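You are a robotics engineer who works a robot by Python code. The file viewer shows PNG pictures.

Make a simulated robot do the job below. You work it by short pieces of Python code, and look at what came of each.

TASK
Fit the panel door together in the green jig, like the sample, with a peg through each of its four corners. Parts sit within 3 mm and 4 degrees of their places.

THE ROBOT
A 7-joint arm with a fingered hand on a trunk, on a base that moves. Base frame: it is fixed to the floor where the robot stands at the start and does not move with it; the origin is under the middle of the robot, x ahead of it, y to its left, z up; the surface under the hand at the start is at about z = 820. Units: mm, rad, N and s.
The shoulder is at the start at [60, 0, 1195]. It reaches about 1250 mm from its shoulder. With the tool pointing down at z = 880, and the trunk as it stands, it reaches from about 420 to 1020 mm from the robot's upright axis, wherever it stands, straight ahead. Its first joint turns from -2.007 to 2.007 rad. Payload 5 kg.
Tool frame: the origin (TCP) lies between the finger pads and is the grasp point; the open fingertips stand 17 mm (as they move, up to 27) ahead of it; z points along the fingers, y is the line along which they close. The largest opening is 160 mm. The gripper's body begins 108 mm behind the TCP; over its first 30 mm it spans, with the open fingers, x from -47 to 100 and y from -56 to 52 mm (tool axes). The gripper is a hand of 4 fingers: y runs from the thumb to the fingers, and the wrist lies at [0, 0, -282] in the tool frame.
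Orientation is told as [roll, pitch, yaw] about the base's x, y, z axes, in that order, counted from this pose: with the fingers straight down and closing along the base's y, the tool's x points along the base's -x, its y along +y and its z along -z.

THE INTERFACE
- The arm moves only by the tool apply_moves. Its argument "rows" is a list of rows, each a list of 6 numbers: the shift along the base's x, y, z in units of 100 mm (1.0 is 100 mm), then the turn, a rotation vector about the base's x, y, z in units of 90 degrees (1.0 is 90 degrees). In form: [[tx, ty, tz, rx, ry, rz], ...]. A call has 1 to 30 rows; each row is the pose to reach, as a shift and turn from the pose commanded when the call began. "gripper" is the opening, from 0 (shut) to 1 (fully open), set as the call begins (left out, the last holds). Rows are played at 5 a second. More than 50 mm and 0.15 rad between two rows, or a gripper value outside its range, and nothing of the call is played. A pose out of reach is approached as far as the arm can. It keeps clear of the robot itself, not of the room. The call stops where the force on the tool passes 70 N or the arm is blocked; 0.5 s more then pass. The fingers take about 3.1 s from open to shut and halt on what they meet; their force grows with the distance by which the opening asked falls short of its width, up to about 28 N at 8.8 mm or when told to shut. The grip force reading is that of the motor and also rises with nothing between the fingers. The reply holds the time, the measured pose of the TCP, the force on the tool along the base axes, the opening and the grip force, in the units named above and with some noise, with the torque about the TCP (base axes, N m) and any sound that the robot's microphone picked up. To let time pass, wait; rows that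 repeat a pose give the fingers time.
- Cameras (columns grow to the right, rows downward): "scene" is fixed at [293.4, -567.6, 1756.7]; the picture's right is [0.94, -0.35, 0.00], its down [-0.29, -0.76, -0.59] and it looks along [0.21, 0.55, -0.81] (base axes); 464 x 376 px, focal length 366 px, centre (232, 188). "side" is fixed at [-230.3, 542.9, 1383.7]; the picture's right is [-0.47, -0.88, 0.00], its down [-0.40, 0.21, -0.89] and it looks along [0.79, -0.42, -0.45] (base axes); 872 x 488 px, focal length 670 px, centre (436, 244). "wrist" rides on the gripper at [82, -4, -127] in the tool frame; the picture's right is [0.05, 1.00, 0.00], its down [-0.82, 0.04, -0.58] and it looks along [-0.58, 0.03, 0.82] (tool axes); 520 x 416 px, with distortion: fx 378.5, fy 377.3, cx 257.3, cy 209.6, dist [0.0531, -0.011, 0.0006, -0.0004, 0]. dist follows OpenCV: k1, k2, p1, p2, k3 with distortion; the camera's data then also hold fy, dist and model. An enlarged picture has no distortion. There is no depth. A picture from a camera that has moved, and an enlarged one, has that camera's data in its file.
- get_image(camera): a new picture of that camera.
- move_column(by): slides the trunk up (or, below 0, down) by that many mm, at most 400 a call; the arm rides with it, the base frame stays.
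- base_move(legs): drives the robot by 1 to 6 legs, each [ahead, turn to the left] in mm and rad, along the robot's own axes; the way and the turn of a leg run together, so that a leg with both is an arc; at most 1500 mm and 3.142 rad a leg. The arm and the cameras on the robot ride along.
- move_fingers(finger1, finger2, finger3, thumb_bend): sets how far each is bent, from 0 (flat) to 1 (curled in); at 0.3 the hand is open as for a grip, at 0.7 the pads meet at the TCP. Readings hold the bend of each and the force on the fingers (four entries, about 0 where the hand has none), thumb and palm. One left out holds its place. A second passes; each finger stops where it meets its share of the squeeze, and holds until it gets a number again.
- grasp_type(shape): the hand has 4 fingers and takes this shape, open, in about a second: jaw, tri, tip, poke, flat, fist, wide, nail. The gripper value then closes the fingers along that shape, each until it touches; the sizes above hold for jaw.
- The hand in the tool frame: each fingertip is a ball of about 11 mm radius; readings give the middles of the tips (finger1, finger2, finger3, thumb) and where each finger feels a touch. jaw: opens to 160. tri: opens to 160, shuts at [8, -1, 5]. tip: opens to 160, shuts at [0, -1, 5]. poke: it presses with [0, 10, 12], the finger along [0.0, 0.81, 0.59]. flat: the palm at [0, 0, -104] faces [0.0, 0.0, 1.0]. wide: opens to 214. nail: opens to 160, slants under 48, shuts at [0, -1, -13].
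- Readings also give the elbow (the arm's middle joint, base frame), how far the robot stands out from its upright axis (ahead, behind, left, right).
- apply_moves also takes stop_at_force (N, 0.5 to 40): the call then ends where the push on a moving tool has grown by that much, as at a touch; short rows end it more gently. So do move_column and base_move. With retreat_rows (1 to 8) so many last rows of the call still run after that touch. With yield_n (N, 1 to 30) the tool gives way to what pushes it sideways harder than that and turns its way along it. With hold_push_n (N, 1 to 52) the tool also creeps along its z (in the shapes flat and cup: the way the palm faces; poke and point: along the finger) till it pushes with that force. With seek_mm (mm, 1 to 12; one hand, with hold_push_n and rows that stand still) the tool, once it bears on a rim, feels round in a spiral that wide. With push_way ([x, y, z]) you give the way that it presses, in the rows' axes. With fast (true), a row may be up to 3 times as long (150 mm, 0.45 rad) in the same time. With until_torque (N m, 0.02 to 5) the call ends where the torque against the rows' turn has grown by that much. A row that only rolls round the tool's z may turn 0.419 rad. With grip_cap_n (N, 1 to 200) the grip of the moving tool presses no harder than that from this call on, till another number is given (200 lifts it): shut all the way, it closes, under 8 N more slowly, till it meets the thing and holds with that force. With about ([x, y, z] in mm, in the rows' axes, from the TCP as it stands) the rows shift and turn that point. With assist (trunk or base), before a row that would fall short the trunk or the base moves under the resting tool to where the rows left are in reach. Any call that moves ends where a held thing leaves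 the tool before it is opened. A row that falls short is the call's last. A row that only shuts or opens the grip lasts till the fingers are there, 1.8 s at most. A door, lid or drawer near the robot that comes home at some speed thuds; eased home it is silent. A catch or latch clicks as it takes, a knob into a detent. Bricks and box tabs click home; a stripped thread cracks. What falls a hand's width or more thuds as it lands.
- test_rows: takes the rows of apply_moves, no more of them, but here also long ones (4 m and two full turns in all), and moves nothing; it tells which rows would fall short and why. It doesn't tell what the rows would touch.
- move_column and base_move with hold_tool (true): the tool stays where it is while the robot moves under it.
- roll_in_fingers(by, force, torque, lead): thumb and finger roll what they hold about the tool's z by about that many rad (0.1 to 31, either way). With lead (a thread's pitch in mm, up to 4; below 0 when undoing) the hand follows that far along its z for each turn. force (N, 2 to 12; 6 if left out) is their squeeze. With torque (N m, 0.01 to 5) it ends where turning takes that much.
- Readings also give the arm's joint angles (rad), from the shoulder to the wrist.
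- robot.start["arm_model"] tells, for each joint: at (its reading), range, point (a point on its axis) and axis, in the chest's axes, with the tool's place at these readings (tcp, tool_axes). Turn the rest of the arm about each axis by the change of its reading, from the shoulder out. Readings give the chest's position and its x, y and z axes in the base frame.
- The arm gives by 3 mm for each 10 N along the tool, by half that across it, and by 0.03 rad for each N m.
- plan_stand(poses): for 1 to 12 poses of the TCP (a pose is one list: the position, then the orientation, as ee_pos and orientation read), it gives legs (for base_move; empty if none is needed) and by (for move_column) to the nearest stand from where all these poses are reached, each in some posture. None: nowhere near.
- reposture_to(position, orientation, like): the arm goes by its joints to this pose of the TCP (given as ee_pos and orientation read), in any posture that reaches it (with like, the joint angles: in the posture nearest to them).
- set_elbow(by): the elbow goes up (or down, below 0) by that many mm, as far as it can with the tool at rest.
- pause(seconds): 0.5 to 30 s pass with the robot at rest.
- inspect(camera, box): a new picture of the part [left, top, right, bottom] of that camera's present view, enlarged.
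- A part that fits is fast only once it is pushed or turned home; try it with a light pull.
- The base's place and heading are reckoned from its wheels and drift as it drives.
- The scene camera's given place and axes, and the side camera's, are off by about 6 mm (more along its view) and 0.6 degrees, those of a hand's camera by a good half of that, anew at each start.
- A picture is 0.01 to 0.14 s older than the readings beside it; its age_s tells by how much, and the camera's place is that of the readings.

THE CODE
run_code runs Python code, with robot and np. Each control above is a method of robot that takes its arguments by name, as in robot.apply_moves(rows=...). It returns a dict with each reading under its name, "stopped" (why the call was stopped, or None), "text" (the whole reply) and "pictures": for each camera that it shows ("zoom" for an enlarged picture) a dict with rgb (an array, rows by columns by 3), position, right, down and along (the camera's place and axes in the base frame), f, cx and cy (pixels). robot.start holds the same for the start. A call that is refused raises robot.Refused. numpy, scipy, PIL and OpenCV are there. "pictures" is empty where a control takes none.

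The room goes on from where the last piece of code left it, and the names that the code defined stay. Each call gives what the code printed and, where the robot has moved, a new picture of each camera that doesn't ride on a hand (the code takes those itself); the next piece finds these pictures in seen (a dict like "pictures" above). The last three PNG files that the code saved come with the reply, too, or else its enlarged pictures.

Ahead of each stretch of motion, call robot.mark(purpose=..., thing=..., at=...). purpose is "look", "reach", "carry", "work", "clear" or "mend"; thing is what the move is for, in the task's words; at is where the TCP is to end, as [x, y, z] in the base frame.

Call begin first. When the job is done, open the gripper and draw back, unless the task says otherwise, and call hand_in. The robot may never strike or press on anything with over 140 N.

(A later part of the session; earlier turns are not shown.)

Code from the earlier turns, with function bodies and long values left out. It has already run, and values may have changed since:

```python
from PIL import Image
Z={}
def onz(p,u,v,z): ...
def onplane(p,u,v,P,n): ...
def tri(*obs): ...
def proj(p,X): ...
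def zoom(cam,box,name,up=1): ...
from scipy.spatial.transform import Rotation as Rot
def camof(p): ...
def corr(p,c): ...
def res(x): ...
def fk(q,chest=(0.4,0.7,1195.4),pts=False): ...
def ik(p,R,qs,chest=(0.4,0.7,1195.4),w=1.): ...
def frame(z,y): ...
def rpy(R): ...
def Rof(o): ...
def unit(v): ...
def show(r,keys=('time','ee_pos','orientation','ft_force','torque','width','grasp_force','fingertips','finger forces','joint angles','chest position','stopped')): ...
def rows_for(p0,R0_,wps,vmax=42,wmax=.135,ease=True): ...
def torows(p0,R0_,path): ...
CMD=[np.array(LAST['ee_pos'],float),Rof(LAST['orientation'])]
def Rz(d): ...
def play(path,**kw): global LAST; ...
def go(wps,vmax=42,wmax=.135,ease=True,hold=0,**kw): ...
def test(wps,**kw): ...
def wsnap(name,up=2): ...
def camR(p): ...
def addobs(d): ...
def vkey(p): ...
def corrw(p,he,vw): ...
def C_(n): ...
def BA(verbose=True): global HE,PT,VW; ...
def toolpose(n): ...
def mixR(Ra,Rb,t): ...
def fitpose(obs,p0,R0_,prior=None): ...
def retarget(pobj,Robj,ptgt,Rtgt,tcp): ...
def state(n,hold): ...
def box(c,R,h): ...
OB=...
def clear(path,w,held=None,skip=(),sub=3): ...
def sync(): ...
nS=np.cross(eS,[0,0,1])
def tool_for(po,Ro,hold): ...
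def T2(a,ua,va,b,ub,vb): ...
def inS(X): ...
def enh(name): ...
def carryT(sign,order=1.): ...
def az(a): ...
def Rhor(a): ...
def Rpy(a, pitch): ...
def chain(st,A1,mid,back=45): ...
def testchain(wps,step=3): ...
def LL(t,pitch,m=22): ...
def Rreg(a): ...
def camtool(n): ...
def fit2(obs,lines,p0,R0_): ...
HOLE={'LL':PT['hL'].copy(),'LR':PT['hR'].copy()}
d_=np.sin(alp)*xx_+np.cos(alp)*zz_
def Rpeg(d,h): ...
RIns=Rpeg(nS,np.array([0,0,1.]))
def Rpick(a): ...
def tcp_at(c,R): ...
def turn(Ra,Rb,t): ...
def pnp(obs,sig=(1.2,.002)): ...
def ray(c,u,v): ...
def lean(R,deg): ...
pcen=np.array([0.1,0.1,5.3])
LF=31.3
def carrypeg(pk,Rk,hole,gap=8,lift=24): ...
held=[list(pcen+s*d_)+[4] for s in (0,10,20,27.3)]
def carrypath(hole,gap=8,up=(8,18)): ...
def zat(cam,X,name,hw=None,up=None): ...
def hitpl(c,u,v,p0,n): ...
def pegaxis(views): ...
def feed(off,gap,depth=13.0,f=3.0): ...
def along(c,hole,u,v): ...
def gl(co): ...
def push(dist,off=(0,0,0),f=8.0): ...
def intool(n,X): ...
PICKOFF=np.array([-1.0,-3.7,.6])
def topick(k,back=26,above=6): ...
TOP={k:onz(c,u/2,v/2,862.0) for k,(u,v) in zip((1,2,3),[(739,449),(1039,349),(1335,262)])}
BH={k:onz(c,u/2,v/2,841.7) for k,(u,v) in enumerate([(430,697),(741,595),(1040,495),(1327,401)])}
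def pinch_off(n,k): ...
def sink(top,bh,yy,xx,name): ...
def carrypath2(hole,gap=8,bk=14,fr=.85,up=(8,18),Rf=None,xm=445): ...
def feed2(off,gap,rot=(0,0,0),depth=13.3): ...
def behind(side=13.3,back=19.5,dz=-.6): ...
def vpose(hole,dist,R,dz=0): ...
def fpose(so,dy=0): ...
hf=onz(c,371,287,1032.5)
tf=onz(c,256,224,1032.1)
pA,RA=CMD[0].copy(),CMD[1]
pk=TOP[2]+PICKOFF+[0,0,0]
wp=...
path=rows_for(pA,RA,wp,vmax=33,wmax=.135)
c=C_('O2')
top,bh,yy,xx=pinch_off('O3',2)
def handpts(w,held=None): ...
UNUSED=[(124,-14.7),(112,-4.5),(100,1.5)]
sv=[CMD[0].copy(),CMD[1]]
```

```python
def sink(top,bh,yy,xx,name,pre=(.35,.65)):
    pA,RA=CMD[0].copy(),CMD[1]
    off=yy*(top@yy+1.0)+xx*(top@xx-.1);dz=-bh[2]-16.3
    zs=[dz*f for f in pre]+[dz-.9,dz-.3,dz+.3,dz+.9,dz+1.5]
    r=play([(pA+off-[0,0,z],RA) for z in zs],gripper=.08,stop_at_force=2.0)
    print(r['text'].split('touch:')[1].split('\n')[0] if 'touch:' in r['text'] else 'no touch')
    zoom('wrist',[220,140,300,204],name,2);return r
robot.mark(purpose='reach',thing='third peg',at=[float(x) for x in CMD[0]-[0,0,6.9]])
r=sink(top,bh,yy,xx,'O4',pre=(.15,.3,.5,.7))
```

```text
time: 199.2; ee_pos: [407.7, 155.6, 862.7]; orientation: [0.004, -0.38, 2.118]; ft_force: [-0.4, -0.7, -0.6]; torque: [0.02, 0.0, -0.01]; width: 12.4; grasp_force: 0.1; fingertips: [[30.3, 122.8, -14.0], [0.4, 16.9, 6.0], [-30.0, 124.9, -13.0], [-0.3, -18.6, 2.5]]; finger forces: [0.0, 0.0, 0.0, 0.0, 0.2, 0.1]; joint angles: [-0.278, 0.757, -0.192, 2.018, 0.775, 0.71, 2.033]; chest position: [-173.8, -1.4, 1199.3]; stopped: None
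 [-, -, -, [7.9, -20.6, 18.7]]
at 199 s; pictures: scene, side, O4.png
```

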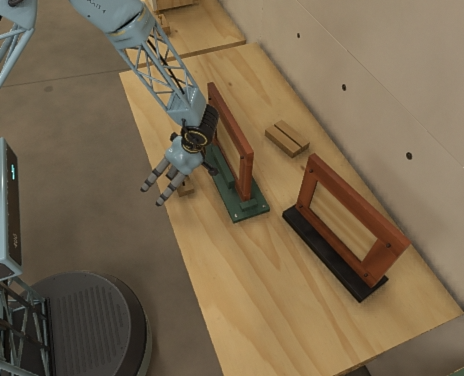

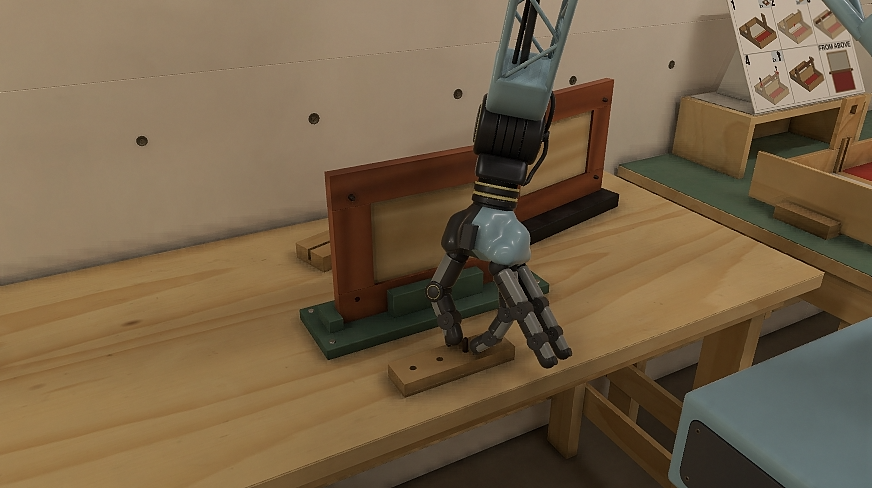

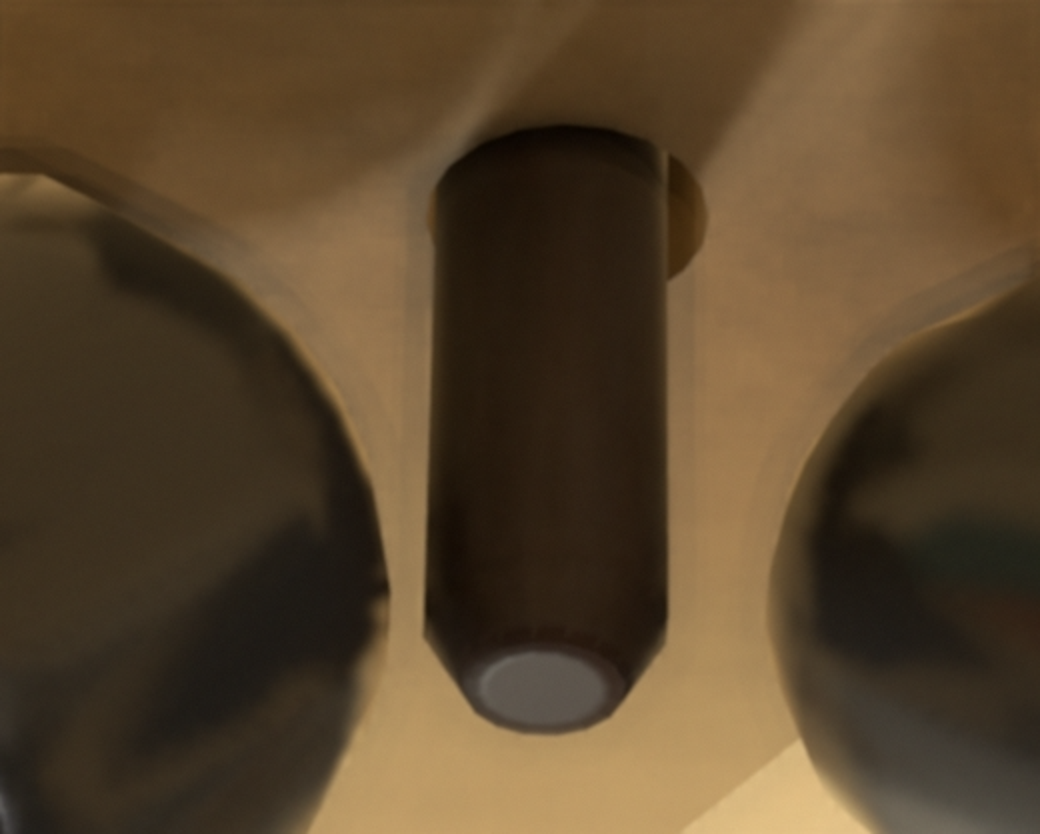

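```python
r=play([(CMD[0].copy(),CMD[1])],gripper=0,grip_cap_n=5)
zoom('wrist',[220,140,300,204],'O5',2)
hLL=np.array(HOLE['LL']);hLR=np.array(HOLE['LR'])
zat('side',hLL,'O6',hw=35);zat('scene',hLL,'O7',hw=11)
RLL=Rot.from_rotvec(nS*np.radians(-8)).as_matrix()@Rot.from_rotvec([0,0,np.radians(.8)]).as_matrix()@RIns
def carrylow(hole,Rf,gap=7,up=(8,18)):
    pA,RA=CMD[0].copy(),CMD[1]
    pa=[(pA+[0,0,z],RA) for z in up];pk=pa[-1][0]
    pre=np.array(hole)-(LF+gap)*nS-Rf@pcen
    mid=(pk+pre)/2;mid[0]=445;mid[2]=925
    wp=[(pk+[0,0,16],RA),(mid,mixR(RA,Rf,.45)),(pre-20*nS+[0,0,16],mixR(RA,Rf,.87)),(pre,Rf)]
    return pa+rows_for(*pa[-1],wp,vmax=35,wmax=.13)
path=carrylow(hLL+[0,0,.4],RLL);print(len(path));clear(path,5,held)
print(robot.test_rows(rows=torows(*CMD,path))['text'][:300])
```

```text
time: 200.3; ee_pos: [407.7, 155.7, 862.7]; orientation: [0.004, -0.38, 2.118]; ft_force: [1.4, 0.8, 0.7]; torque: [0.02, 0.01, 0.0]; width: 3.8; grasp_force: 3.1; fingertips: [[29.7, 114.4, -6.2], [0.2, 12.4, 6.3], [-29.9, 116.3, -8.4], [-0.4, -14.8, 3.8]]; finger forces: [0.0, 3.8, 0.1, 0.0, 4.9, 0.0]; joint angles: [-0.276, 0.757, -0.192, 2.018, 0.777, 0.71, 2.033]; chest position: [-173.8, -1.4, 1199.3]; stopped: None
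18
   table (7.7, 1, [10.0, -2.0, 31.0]) [7.7, 16.4, 28.5, 42.4, 50.9, 58.0, 63.7, 68.3, 68.0, 65.7, 62.1, 57.6, 52.1, 46.5, 41.8, 38.2, 34.2, 32.2]
   jigbase (17.4, 18, [-30.0, 100.0, 2.0]) [66.6, 72.9, 81.7, 91.4, 92.8, 87.6, 82.0, 76.6, 72.1, 68.6, 64.2, 59.1, 53.7, 48.8, 40.3, 32.9, 23.7, 17.4]
   stile (7.3, 18, [10.0, -2.0, 31.0]) [78.7, 81.1, 85.7, 94.2, 103.3, 109.2, 108.4, 100.7, 90.5, 81.4, 72.3, 63.0, 53.4, 43.8, 34.3, 24.4, 13.1, 7.3]
   jaws (25.6, 18, [0.0, 26.0, -6.0]) [62.4, 66.7, 73.8, 85.1, 94.4, 97.1, 90.7, 80.9, 71.7, 63.6, 55.5, 48.9, 45.0, 43.7, 43.2, 39.5, 30.3, 25.6]
   railA (14.6, 18, [10.0, -2.0, 31.0]) [93.5, 93.5, 93.5, 92.4, 88.9, 84.9, 82.1, 81.3, 81.3, 81.7, 72.9, 62.7, 53.5, 44.3, 34.9, 25.5, 16.9, 14.6]
   pegblock (-13.3, 1, [10.0, -2.0, 31.0]) [-13.3, -4.6, 7.5, 21.4, 29.9, 37.0, 42.7, 48.0, 51.6, 45.3, 41.1, 36.6, 31.1, 25.5, 24.1, 26.7, 28.9, 25.9]
   pegs (14.6, 1, [0.0, 26.0, -6.0]) [14.6, 17.7, 24.1, 32.1, 35.8, 44.1, 48.2, 45.6, 45.6, 37.8, 26.5, 20.9, 17.4, 17.7, 19.6, 25.6, 36.6, 44.6]
   panel (24.1, 18, [10.0, -2.0, 31.0]) [61.1, 61.1, 61.2, 63.4, 64.6, 66.2, 70.2, 75.5, 81.5, 86.5, 77.3, 68.2, 59.1, 50.8, 43.3, 35.2, 27.0, 24.1]
every row is in reach
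fingertips at the last pose, as now bent (base frame): [[508.0, 147.0, 925.0], [514.0, 243.0, 875.0], [485.0, 138.0, 870.0], [513.0, 270.0, 872.0]]
at 200 s; pictures: scene, side, O5.png, O6.png, O7.png
```

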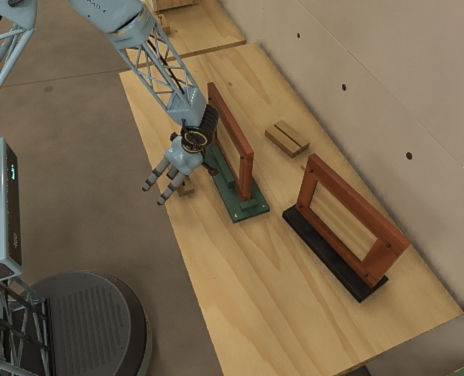

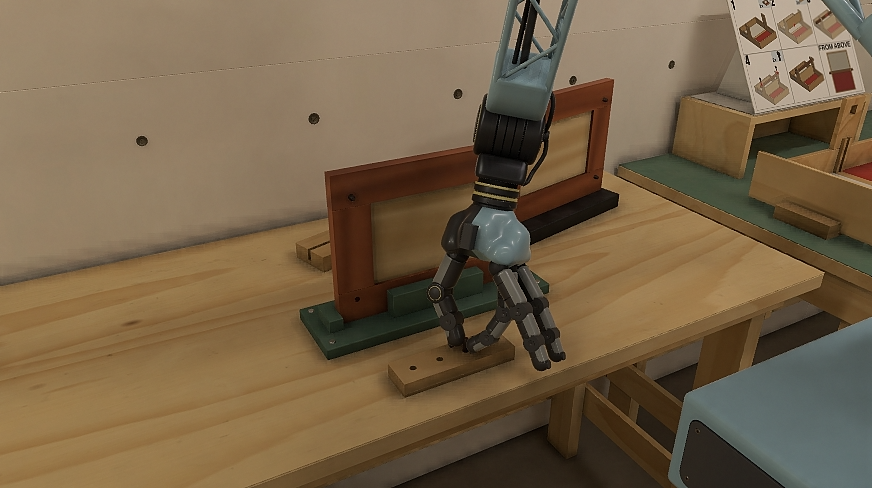

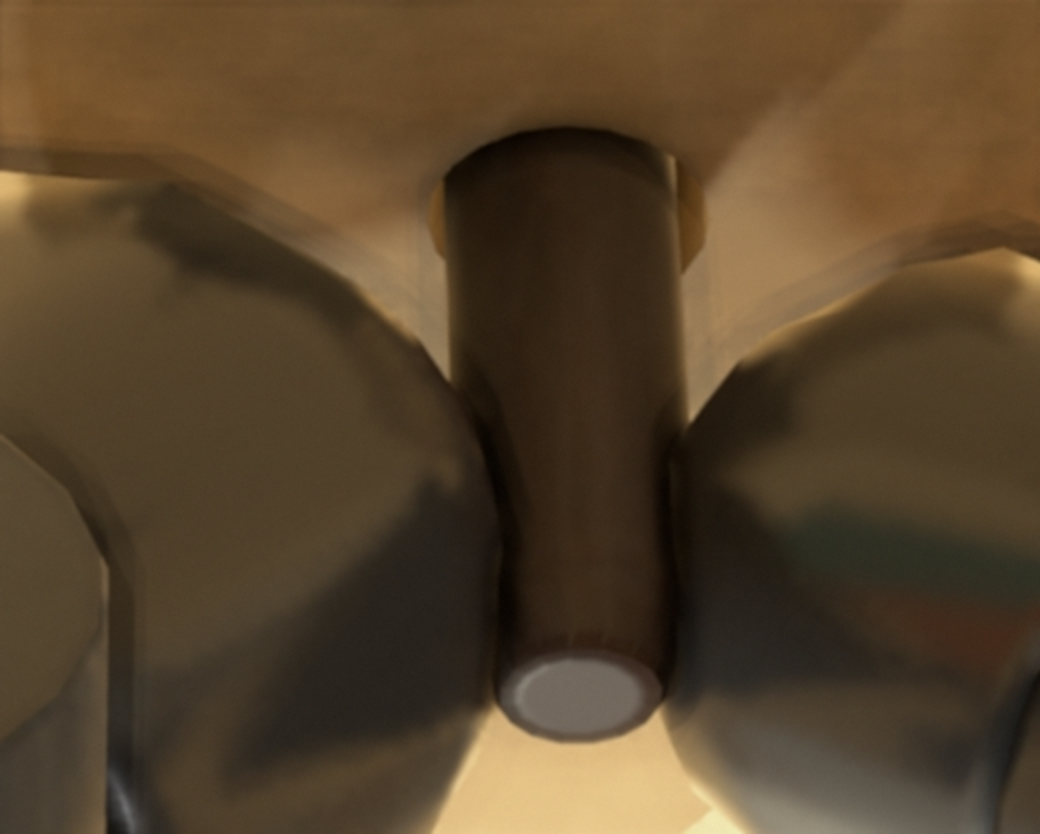

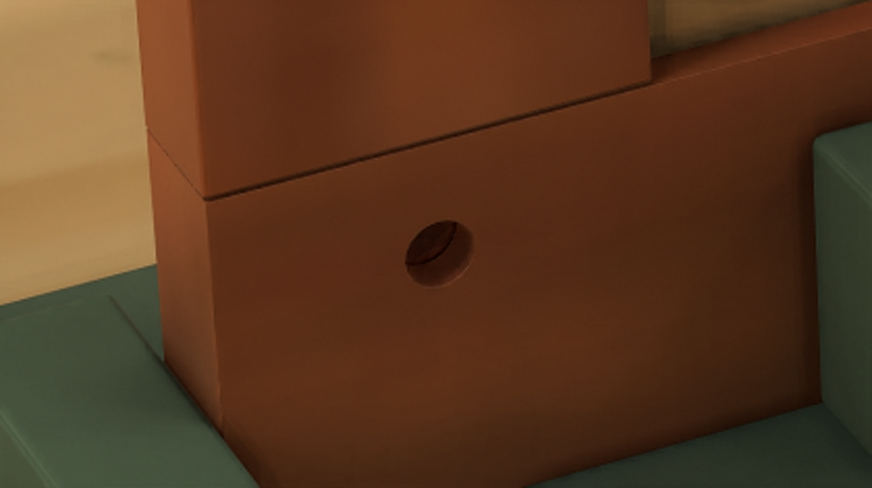

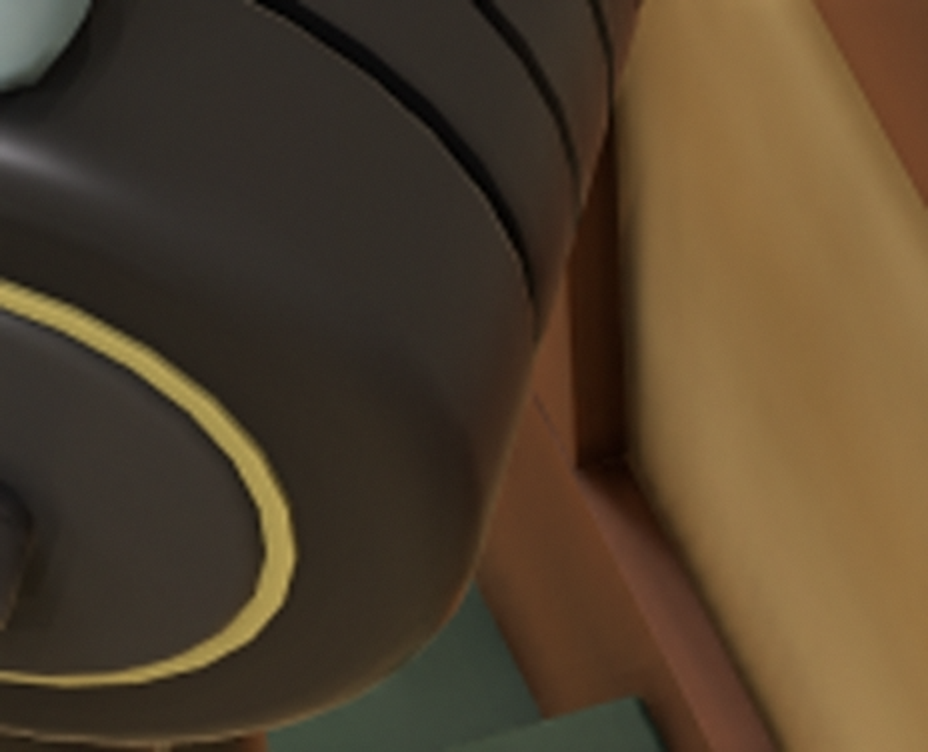

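```python
c=C_('O6');print(onplane(c,439,253,hLL,nS))
def carrylow(hole,Rf,gap=7,up=(8,18)):
    pA,RA=CMD[0].copy(),CMD[1]
    pa=[(pA+[0,0,z],RA) for z in up];pk=pa[-1][0]
    pre=np.array(hole)-(LF+gap)*nS-Rf@pcen
    mid=(pk+pre)/2;mid[0]=447;mid[2]=936
    wp=[(pk+[0,0,18],RA),(mid,mixR(RA,Rf,.45)),(pre-18*nS+[0,0,18],mixR(RA,Rf,.87)),(pre,Rf)]
    return pa+rows_for(*pa[-1],wp,vmax=35,wmax=.13)
path=carrylow(hLL+[0,0,.2],RLL);clear(path,5,held,skip=('table','panel','railA'))
t_=robot.test_rows(rows=torows(*CMD,path))['text'];assert t_.startswith('every row'),t_
robot.mark(purpose='carry',thing='third peg',at=[float(x) for x in path[-1][0]])
r=play(path);print(CMD[0])
zoom('wrist',[205,100,325,200],'P1',2);zat('scene',hLL-[12,0,0],'P2',hw=12);zat('side',hLL-[12,0,0],'P3',hw=35);
```

```text
[552.704 256.121 872.884]
   jigbase (17.2, 18, [-30.0, 100.0, 2.0]) [66.6, 72.9, 82.0, 92.7, 95.6, 91.8, 87.5, 83.5, 80.2, 77.4, 72.9, 66.8, 60.0, 53.3, 42.8, 34.3, 23.6, 17.2]
   stile (7.3, 18, [10.0, -2.0, 31.0]) [78.7, 81.1, 85.9, 95.1, 105.7, 112.5, 110.3, 100.8, 90.9, 82.0, 72.7, 62.7, 52.4, 42.0, 32.2, 22.7, 12.5, 7.3]
   jaws (25.5, 18, [0.0, 26.0, -6.0]) [62.4, 66.7, 74.0, 86.4, 97.2, 99.7, 92.2, 83.0, 74.5, 66.9, 58.8, 51.5, 46.5, 44.2, 43.4, 38.7, 29.9, 25.5]
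   pegblock (-13.3, 1, [10.0, -2.0, 31.0]) [-13.3, -4.6, 8.0, 23.6, 34.5, 43.6, 51.0, 57.6, 61.3, 56.0, 51.3, 45.2, 37.8, 30.3, 28.0, 29.6, 29.4, 25.7]
   pegs (14.6, 1, [0.0, 26.0, -6.0]) [14.6, 17.7, 24.3, 32.5, 37.4, 47.1, 55.8, 54.8, 54.7, 44.9, 34.5, 28.3, 23.9, 23.6, 23.7, 28.4, 38.0, 45.0]
time: 204.5; ee_pos: [509.0, 256.7, 876.6]; orientation: [0.449, 1.163, -2.77]; ft_force: [0.1, -0.8, -0.2]; torque: [-0.01, -0.01, 0.03]; width: 3.3; grasp_force: 2.7; fingertips: [[29.8, 103.5, 0.3], [0.2, 12.4, 6.3], [-29.8, 103.3, 0.0], [-0.4, -14.8, 3.8]]; finger forces: [0.1, 3.3, 0.1, 0.0, 3.1, 0.0]; joint angles: [-1.468, 1.33, -0.843, 2.206, 0.651, -0.644, 2.222]; chest position: [-173.4, 1.4, 1200.9]; stopped: None
[509.464 256.197 875.294]
at 205 s; pictures: scene, side, P1.png, P2.png, P3.png
```

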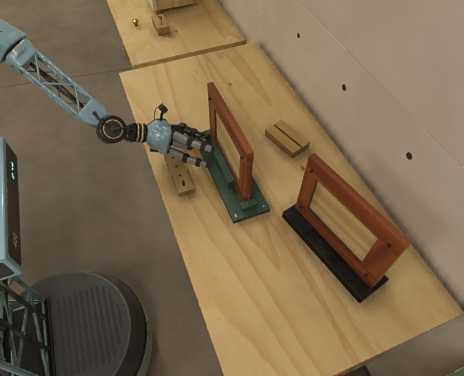

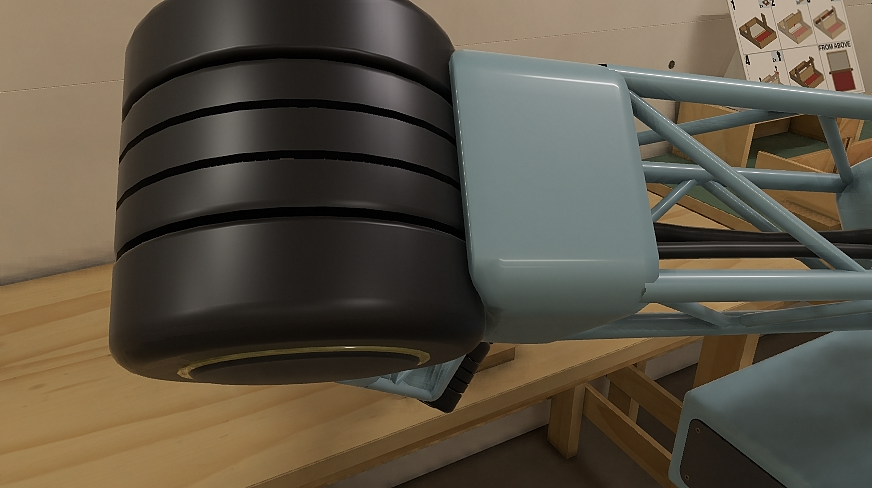

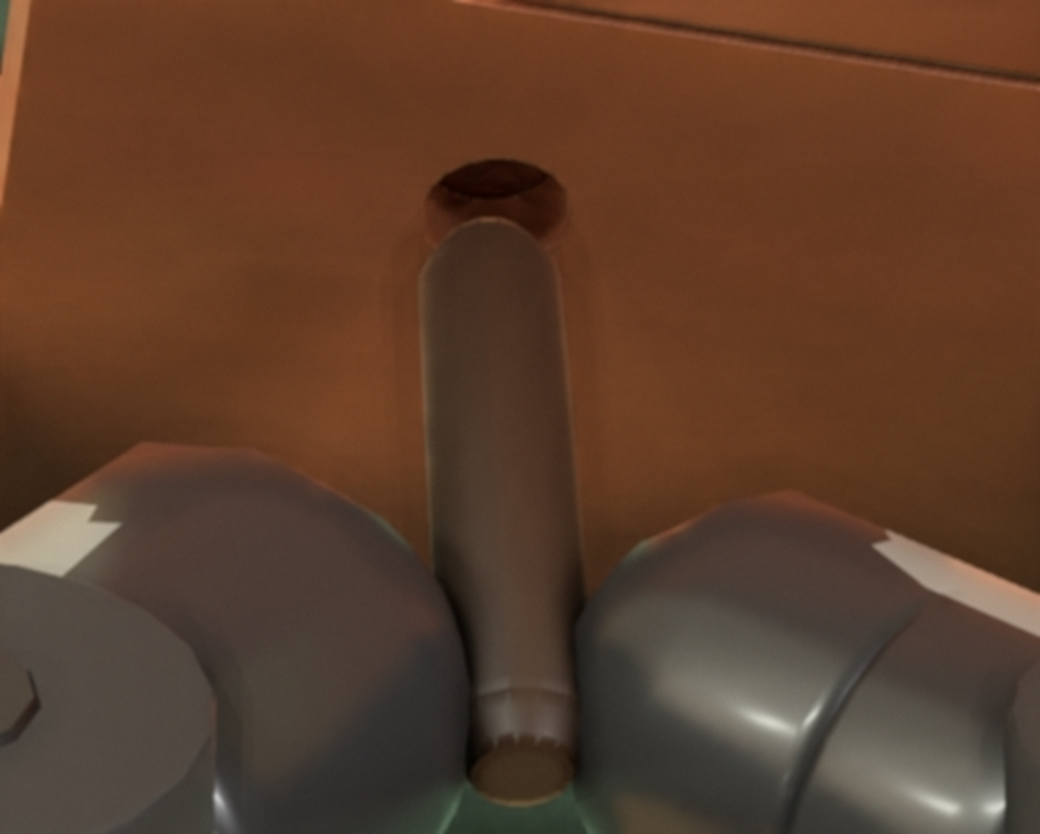

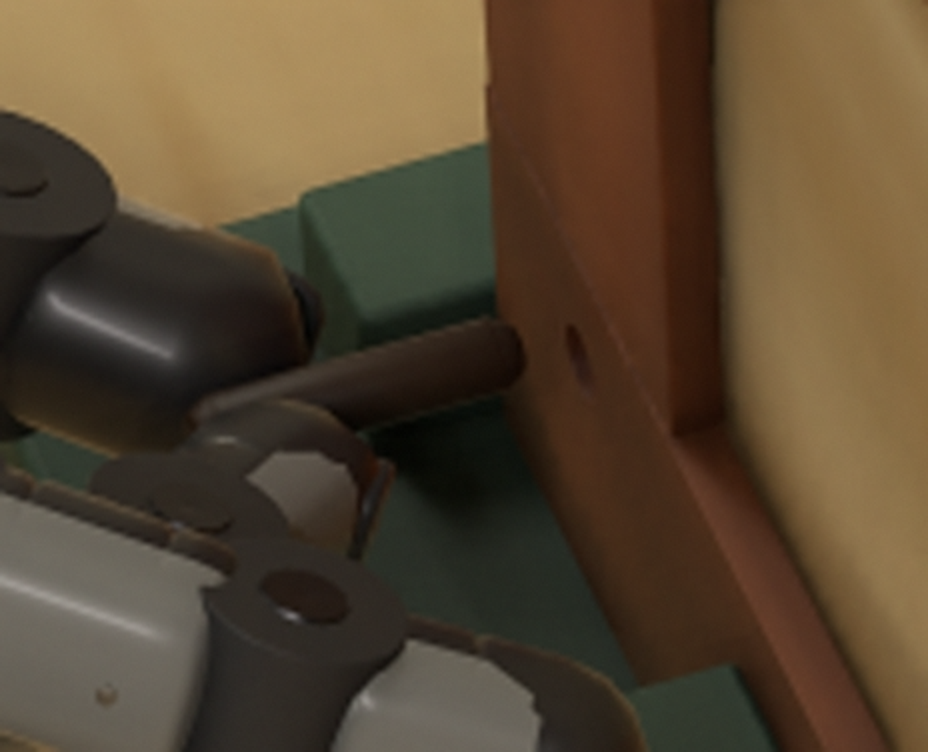

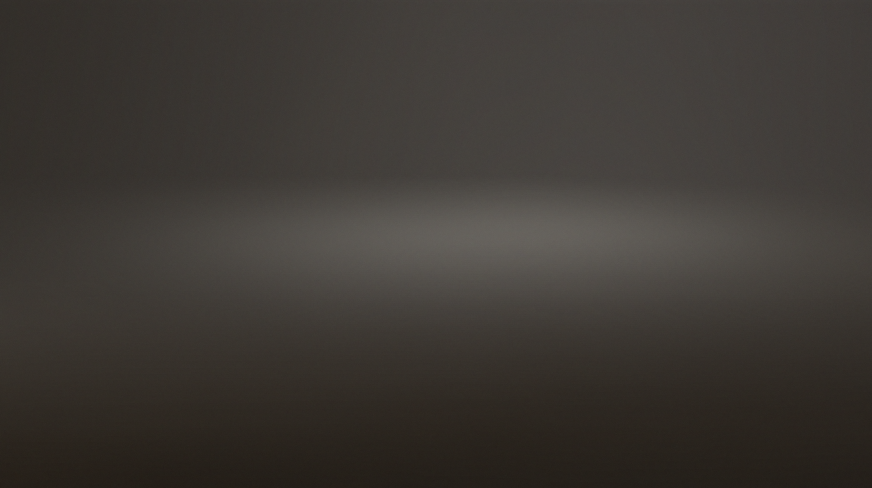

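```python
hh,e1=T2('P1',496,211,'P2',580,358);print('hole',hh,e1)
tt,e1=T2('P1',491,247,'P2',514,351);print('tip',tt,e1)
pa_,da_=pegaxis([('P1',[(421,280),(434,560)],[(560,275),(584,590)]),('P2',[(270,372),(485,317)],[(365,428),(500,392)])])
print(pa_,da_,np.degrees(np.arctan2(da_[1],da_[0])),np.degrees(np.arcsin(da_[2])))
print(pa_+da_*(tt[0]-540),hh-tt,CMD[0]+CMD[1]@(pcen+LF*d_))
def stretch(n,box,name,k=2):
    a=np.asarray(Z[n]['rgb']).astype(float)[box[1]:box[3],box[0]:box[2]];a=np.clip((a/np.percentile(a,97))**.7*255,0,255)
    Image.fromarray(a.astype(np.uint8)).resize((a.shape[1]*k,a.shape[0]*k),Image.BICUBIC).save(name+'.png')
stretch('P2',(400,260,680,460),'o1',4)
```

```text
hole [552.1 255.6 874. ] [0.4, 0.4]
tip [545.5 256.6 877. ] [0.0, 0.0]
[540.    256.722 877.209] [ 1.     0.01  -0.022] 0.5609208105717794 -1.2381563696719644
[545.498 256.776 877.09 ] [ 6.6 -1.  -3. ] [545.697 256.388 873.43 ]
at 205 s; pictures: o1.png
```

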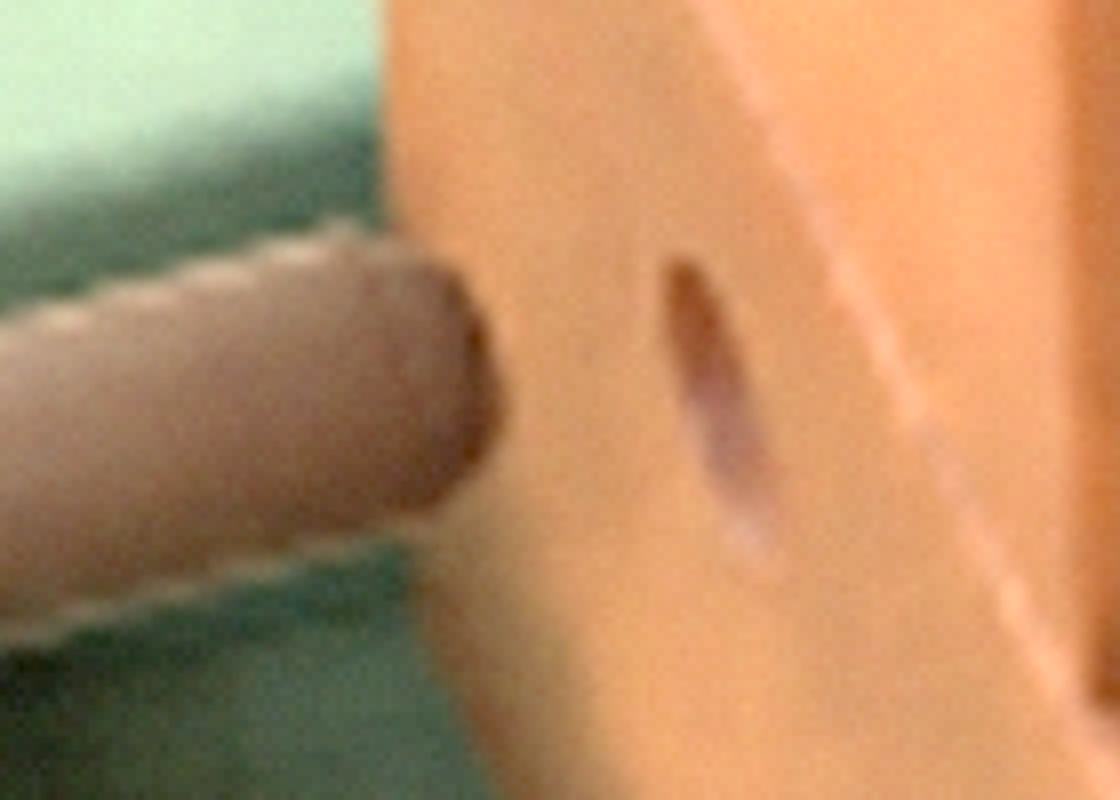

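```python
pA,RA=CMD[0].copy(),CMD[1]
path=[(pA+np.array(o),RA) for o in ([1.3,-.5,-1.0],[2.8,-.9,-1.7],[3.8,-.9,-1.7])]
robot.mark(purpose='work',thing='third peg',at=[float(x) for x in pA+[19.5,-.7,-2]])
r=play(path);print(CMD[0])
zoom('wrist',[205,100,325,200],'P4',2);zat('scene',hLL-[12,0,0],'P5',hw=12);stretch('P5',(400,260,680,460),'o1',4)
```

```text
time: 205.4; ee_pos: [512.6, 254.2, 874.4]; orientation: [0.45, 1.163, -2.771]; ft_force: [-0.7, 0.1, 0.9]; torque: [0.01, 0.0, -0.01]; width: 3.3; grasp_force: 2.6; fingertips: [[30.2, 110.9, -3.5], [0.2, 12.4, 6.3], [-29.3, 109.9, -4.5], [-0.4, -14.8, 3.8]]; finger forces: [0.0, 3.2, 0.1, 0.1, 3.2, 0.0]; joint angles: [-1.457, 1.335, -0.84, 2.197, 0.648, -0.646, 2.222]; chest position: [-173.4, 1.3, 1200.9]; stopped: None
[513.264 255.297 873.594]
at 205 s; pictures: scene, side, P4.png, P5.png, o1.png
```

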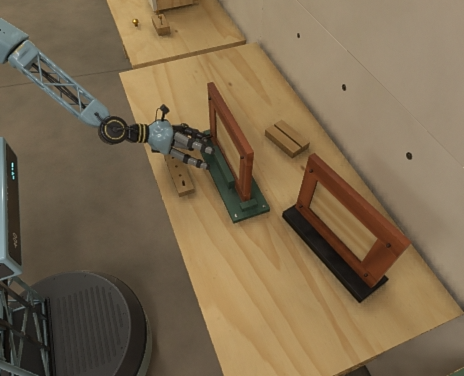

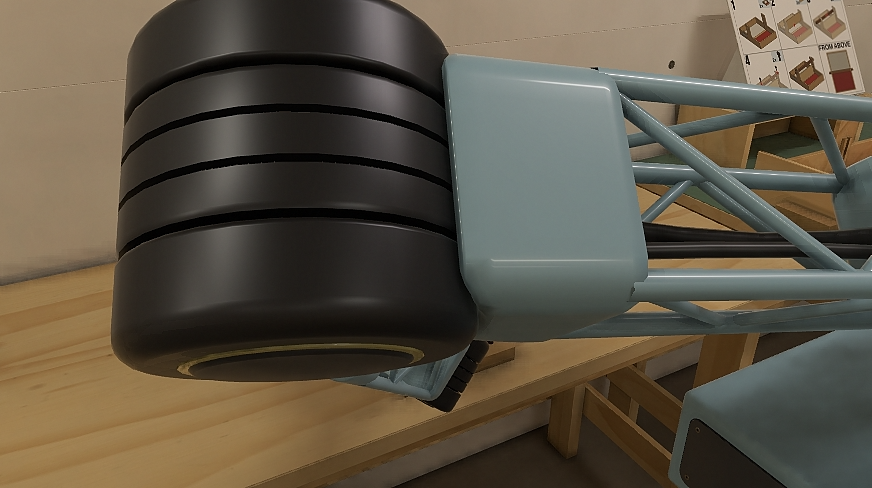

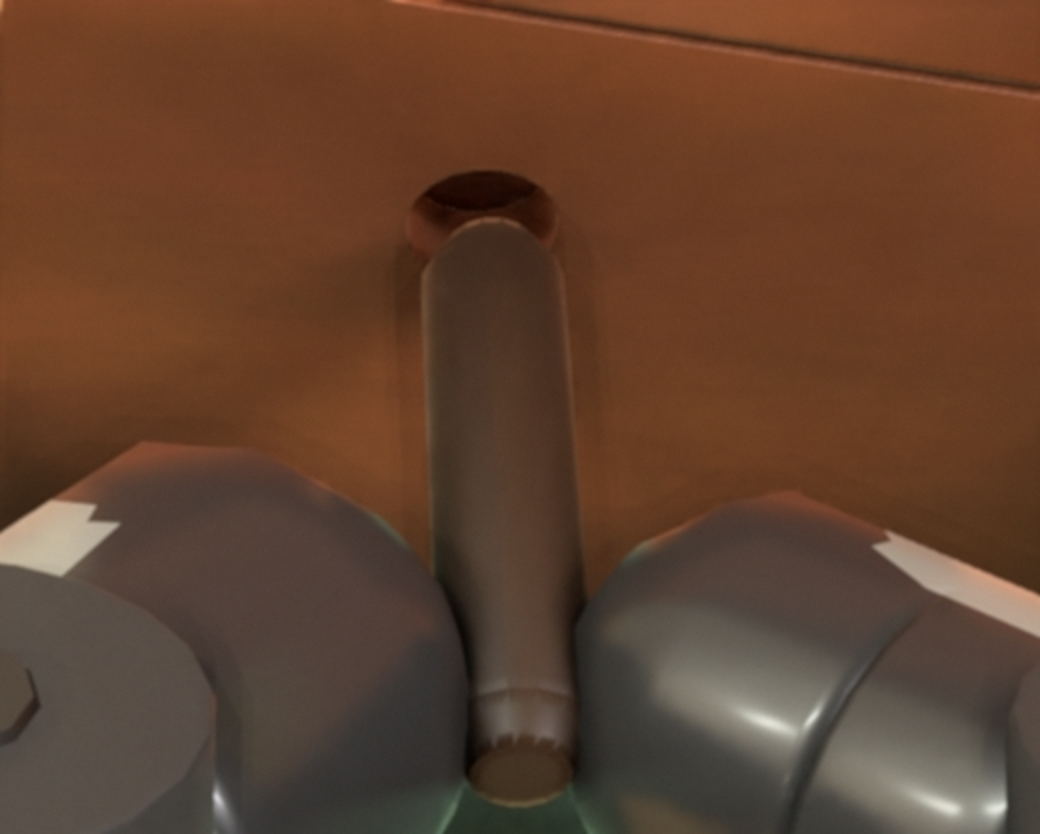

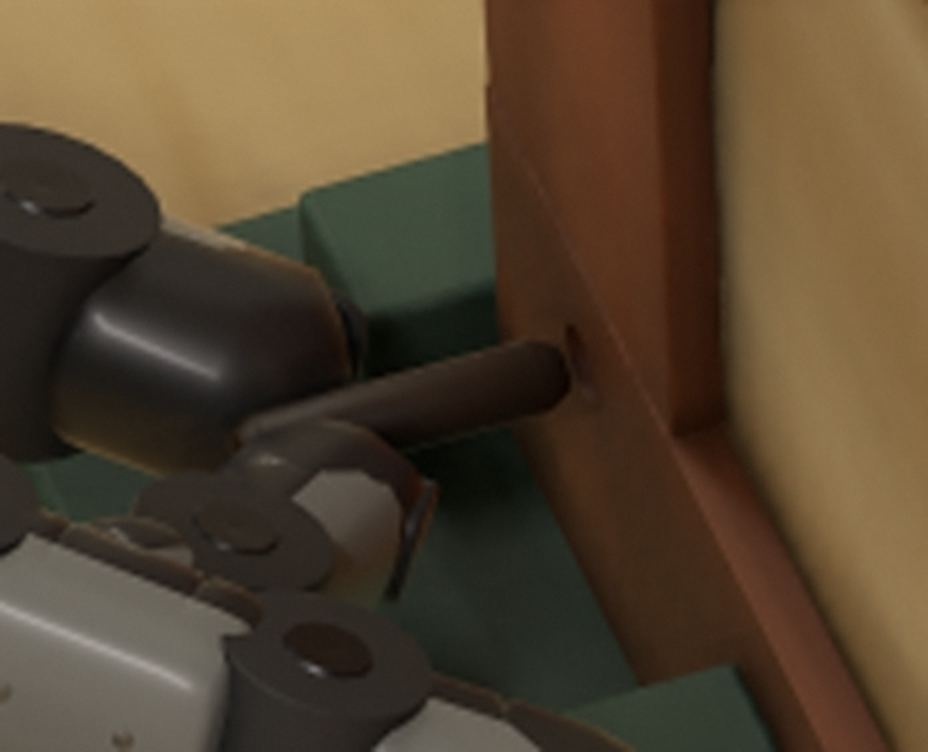

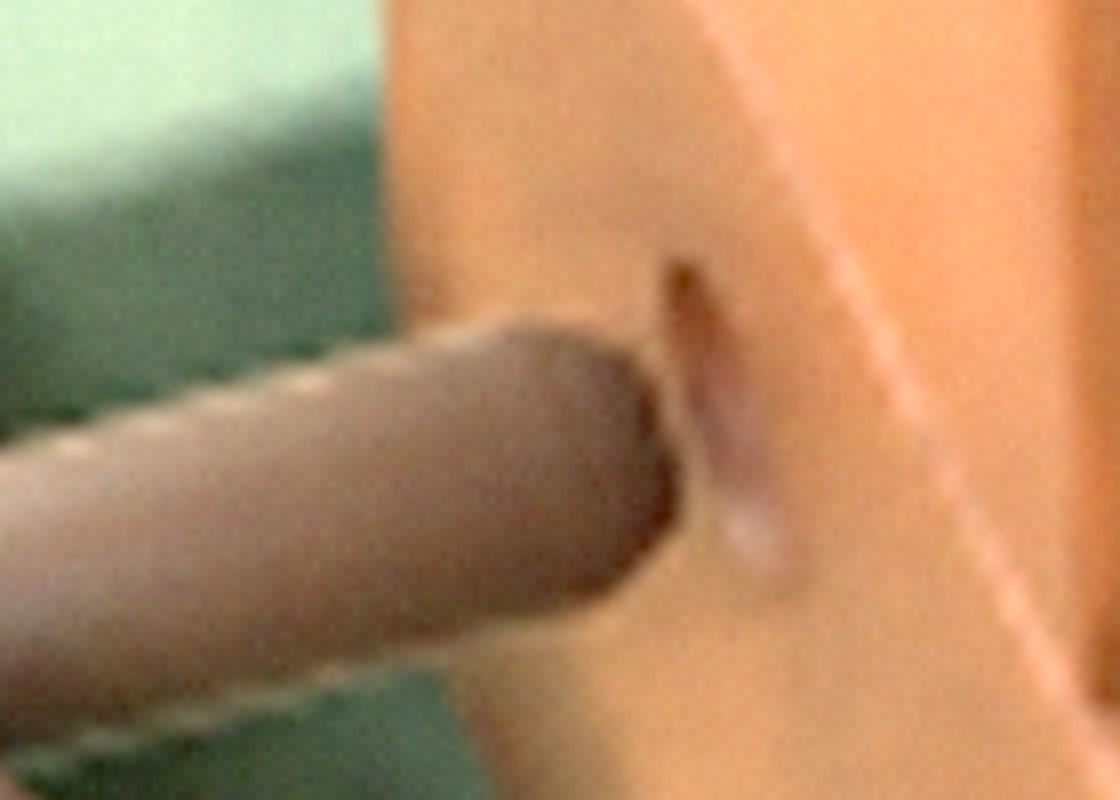

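```python
hh,e1=T2('P4',482,224,'P5',580.5,364);tt,e2=T2('P4',493,247,'P5',562,372);print(hh-tt)
pA,RA=CMD[0].copy(),CMD[1];off=np.array([0,.5,-.1])
path=[(pA+off+s*nS,RA) for s in (.8,2.5,5,8,11,13.5,15.3)]
robot.mark(purpose='work',thing='third peg',at=[float(x) for x in path[-1][0]])
r=play(path,stop_at_force=3.0);print(CMD[0])
zoom('wrist',[205,100,325,200],'P6',2);zat('scene',hLL-[12,0,0],'P7',hw=12);
```

```text
[ 2.1  0.6 -0.3]
time: 207.1; ee_pos: [527.8, 256.1, 873.8]; orientation: [0.451, 1.162, -2.77]; ft_force: [-0.4, -0.2, 0.1]; torque: [-0.03, 0.02, 0.0]; width: 3.3; grasp_force: 3.2; fingertips: [[30.2, 110.9, -3.5], [0.2, 12.4, 6.3], [-29.3, 109.9, -4.5], [-0.4, -14.8, 3.8]]; finger forces: [0.1, 3.2, 0.1, 0.1, 3.3, 0.1]; joint angles: [-1.435, 1.339, -0.85, 2.169, 0.63, -0.635, 2.22]; chest position: [-173.9, 0.9, 1197.6]; stopped: None
[528.562 255.992 873.494]
at 207 s; pictures: scene, side, P6.png, P7.png
```

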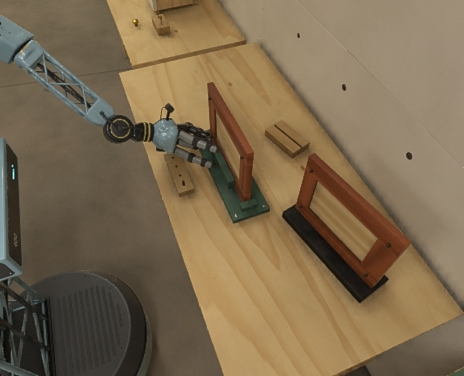

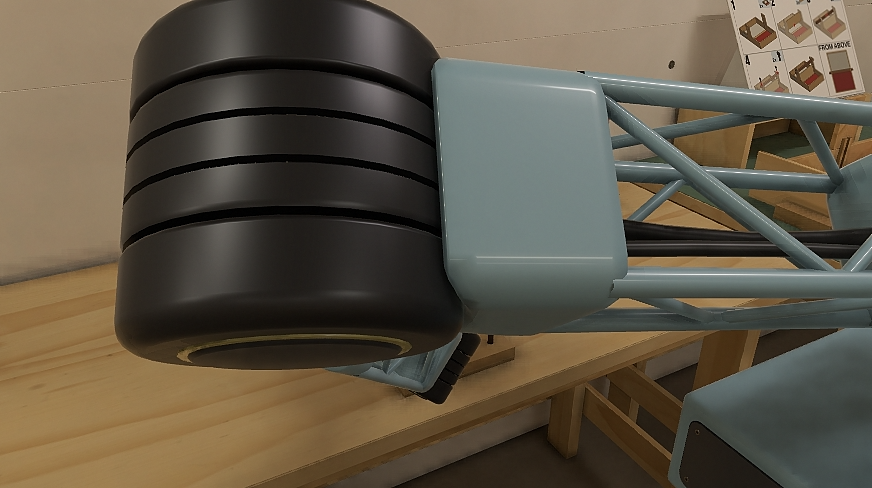

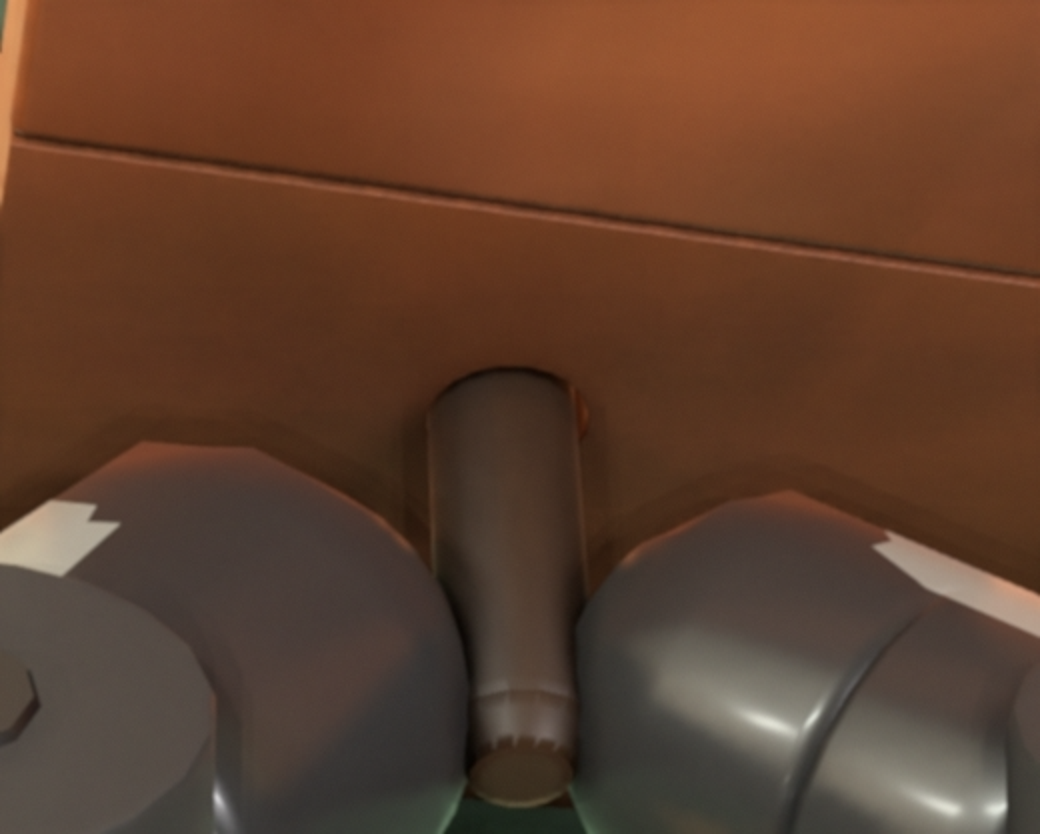

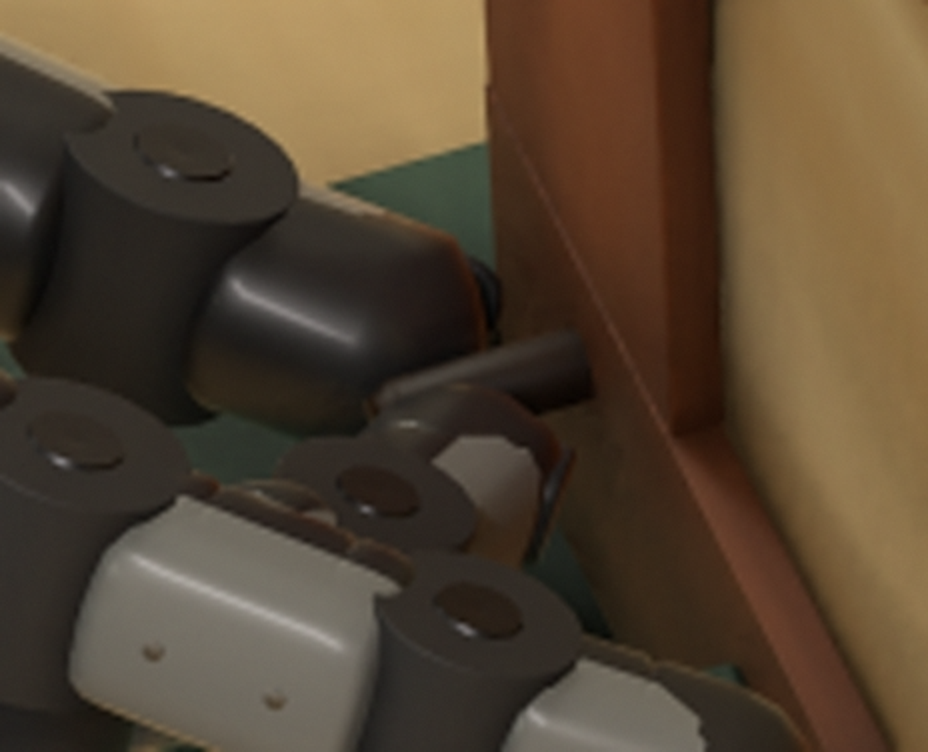

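```python
pA,RA=CMD[0].copy(),CMD[1];pREL=pA.copy()
path=[(pA,RA)]+[(pA-s*nS+[0,0,-.4*s/19],RA) for s in (7,15,19)]
robot.mark(purpose='reach',thing='third peg',at=[float(x) for x in path[-1][0]])
r=play(path,gripper=.09);print(CMD[0])
zoom('wrist',[205,100,325,200],'P8',2);zat('scene',hLL-[12,0,0],'P9',hw=12);
```

```text
time: 209.1; ee_pos: [507.8, 256.2, 872.2]; orientation: [0.448, 1.162, -2.772]; ft_force: [-1.3, -0.1, -1.0]; torque: [0.0, 0.0, 0.0]; width: 12.6; grasp_force: 0.1; fingertips: [[29.8, 125.1, -15.0], [-1.1, 18.3, 7.2], [-30.6, 125.1, -14.0], [-0.3, -20.1, 4.2]]; finger forces: [0.0, 0.1, 0.0, 0.0, 0.1, 0.0]; joint angles: [-1.466, 1.342, -0.84, 2.203, 0.651, -0.646, 2.232]; chest position: [-175.2, -0.5, 1201.0]; stopped: None
[509.564 255.75  873.094]
at 209 s; pictures: scene, side, P8.png, P9.png
```

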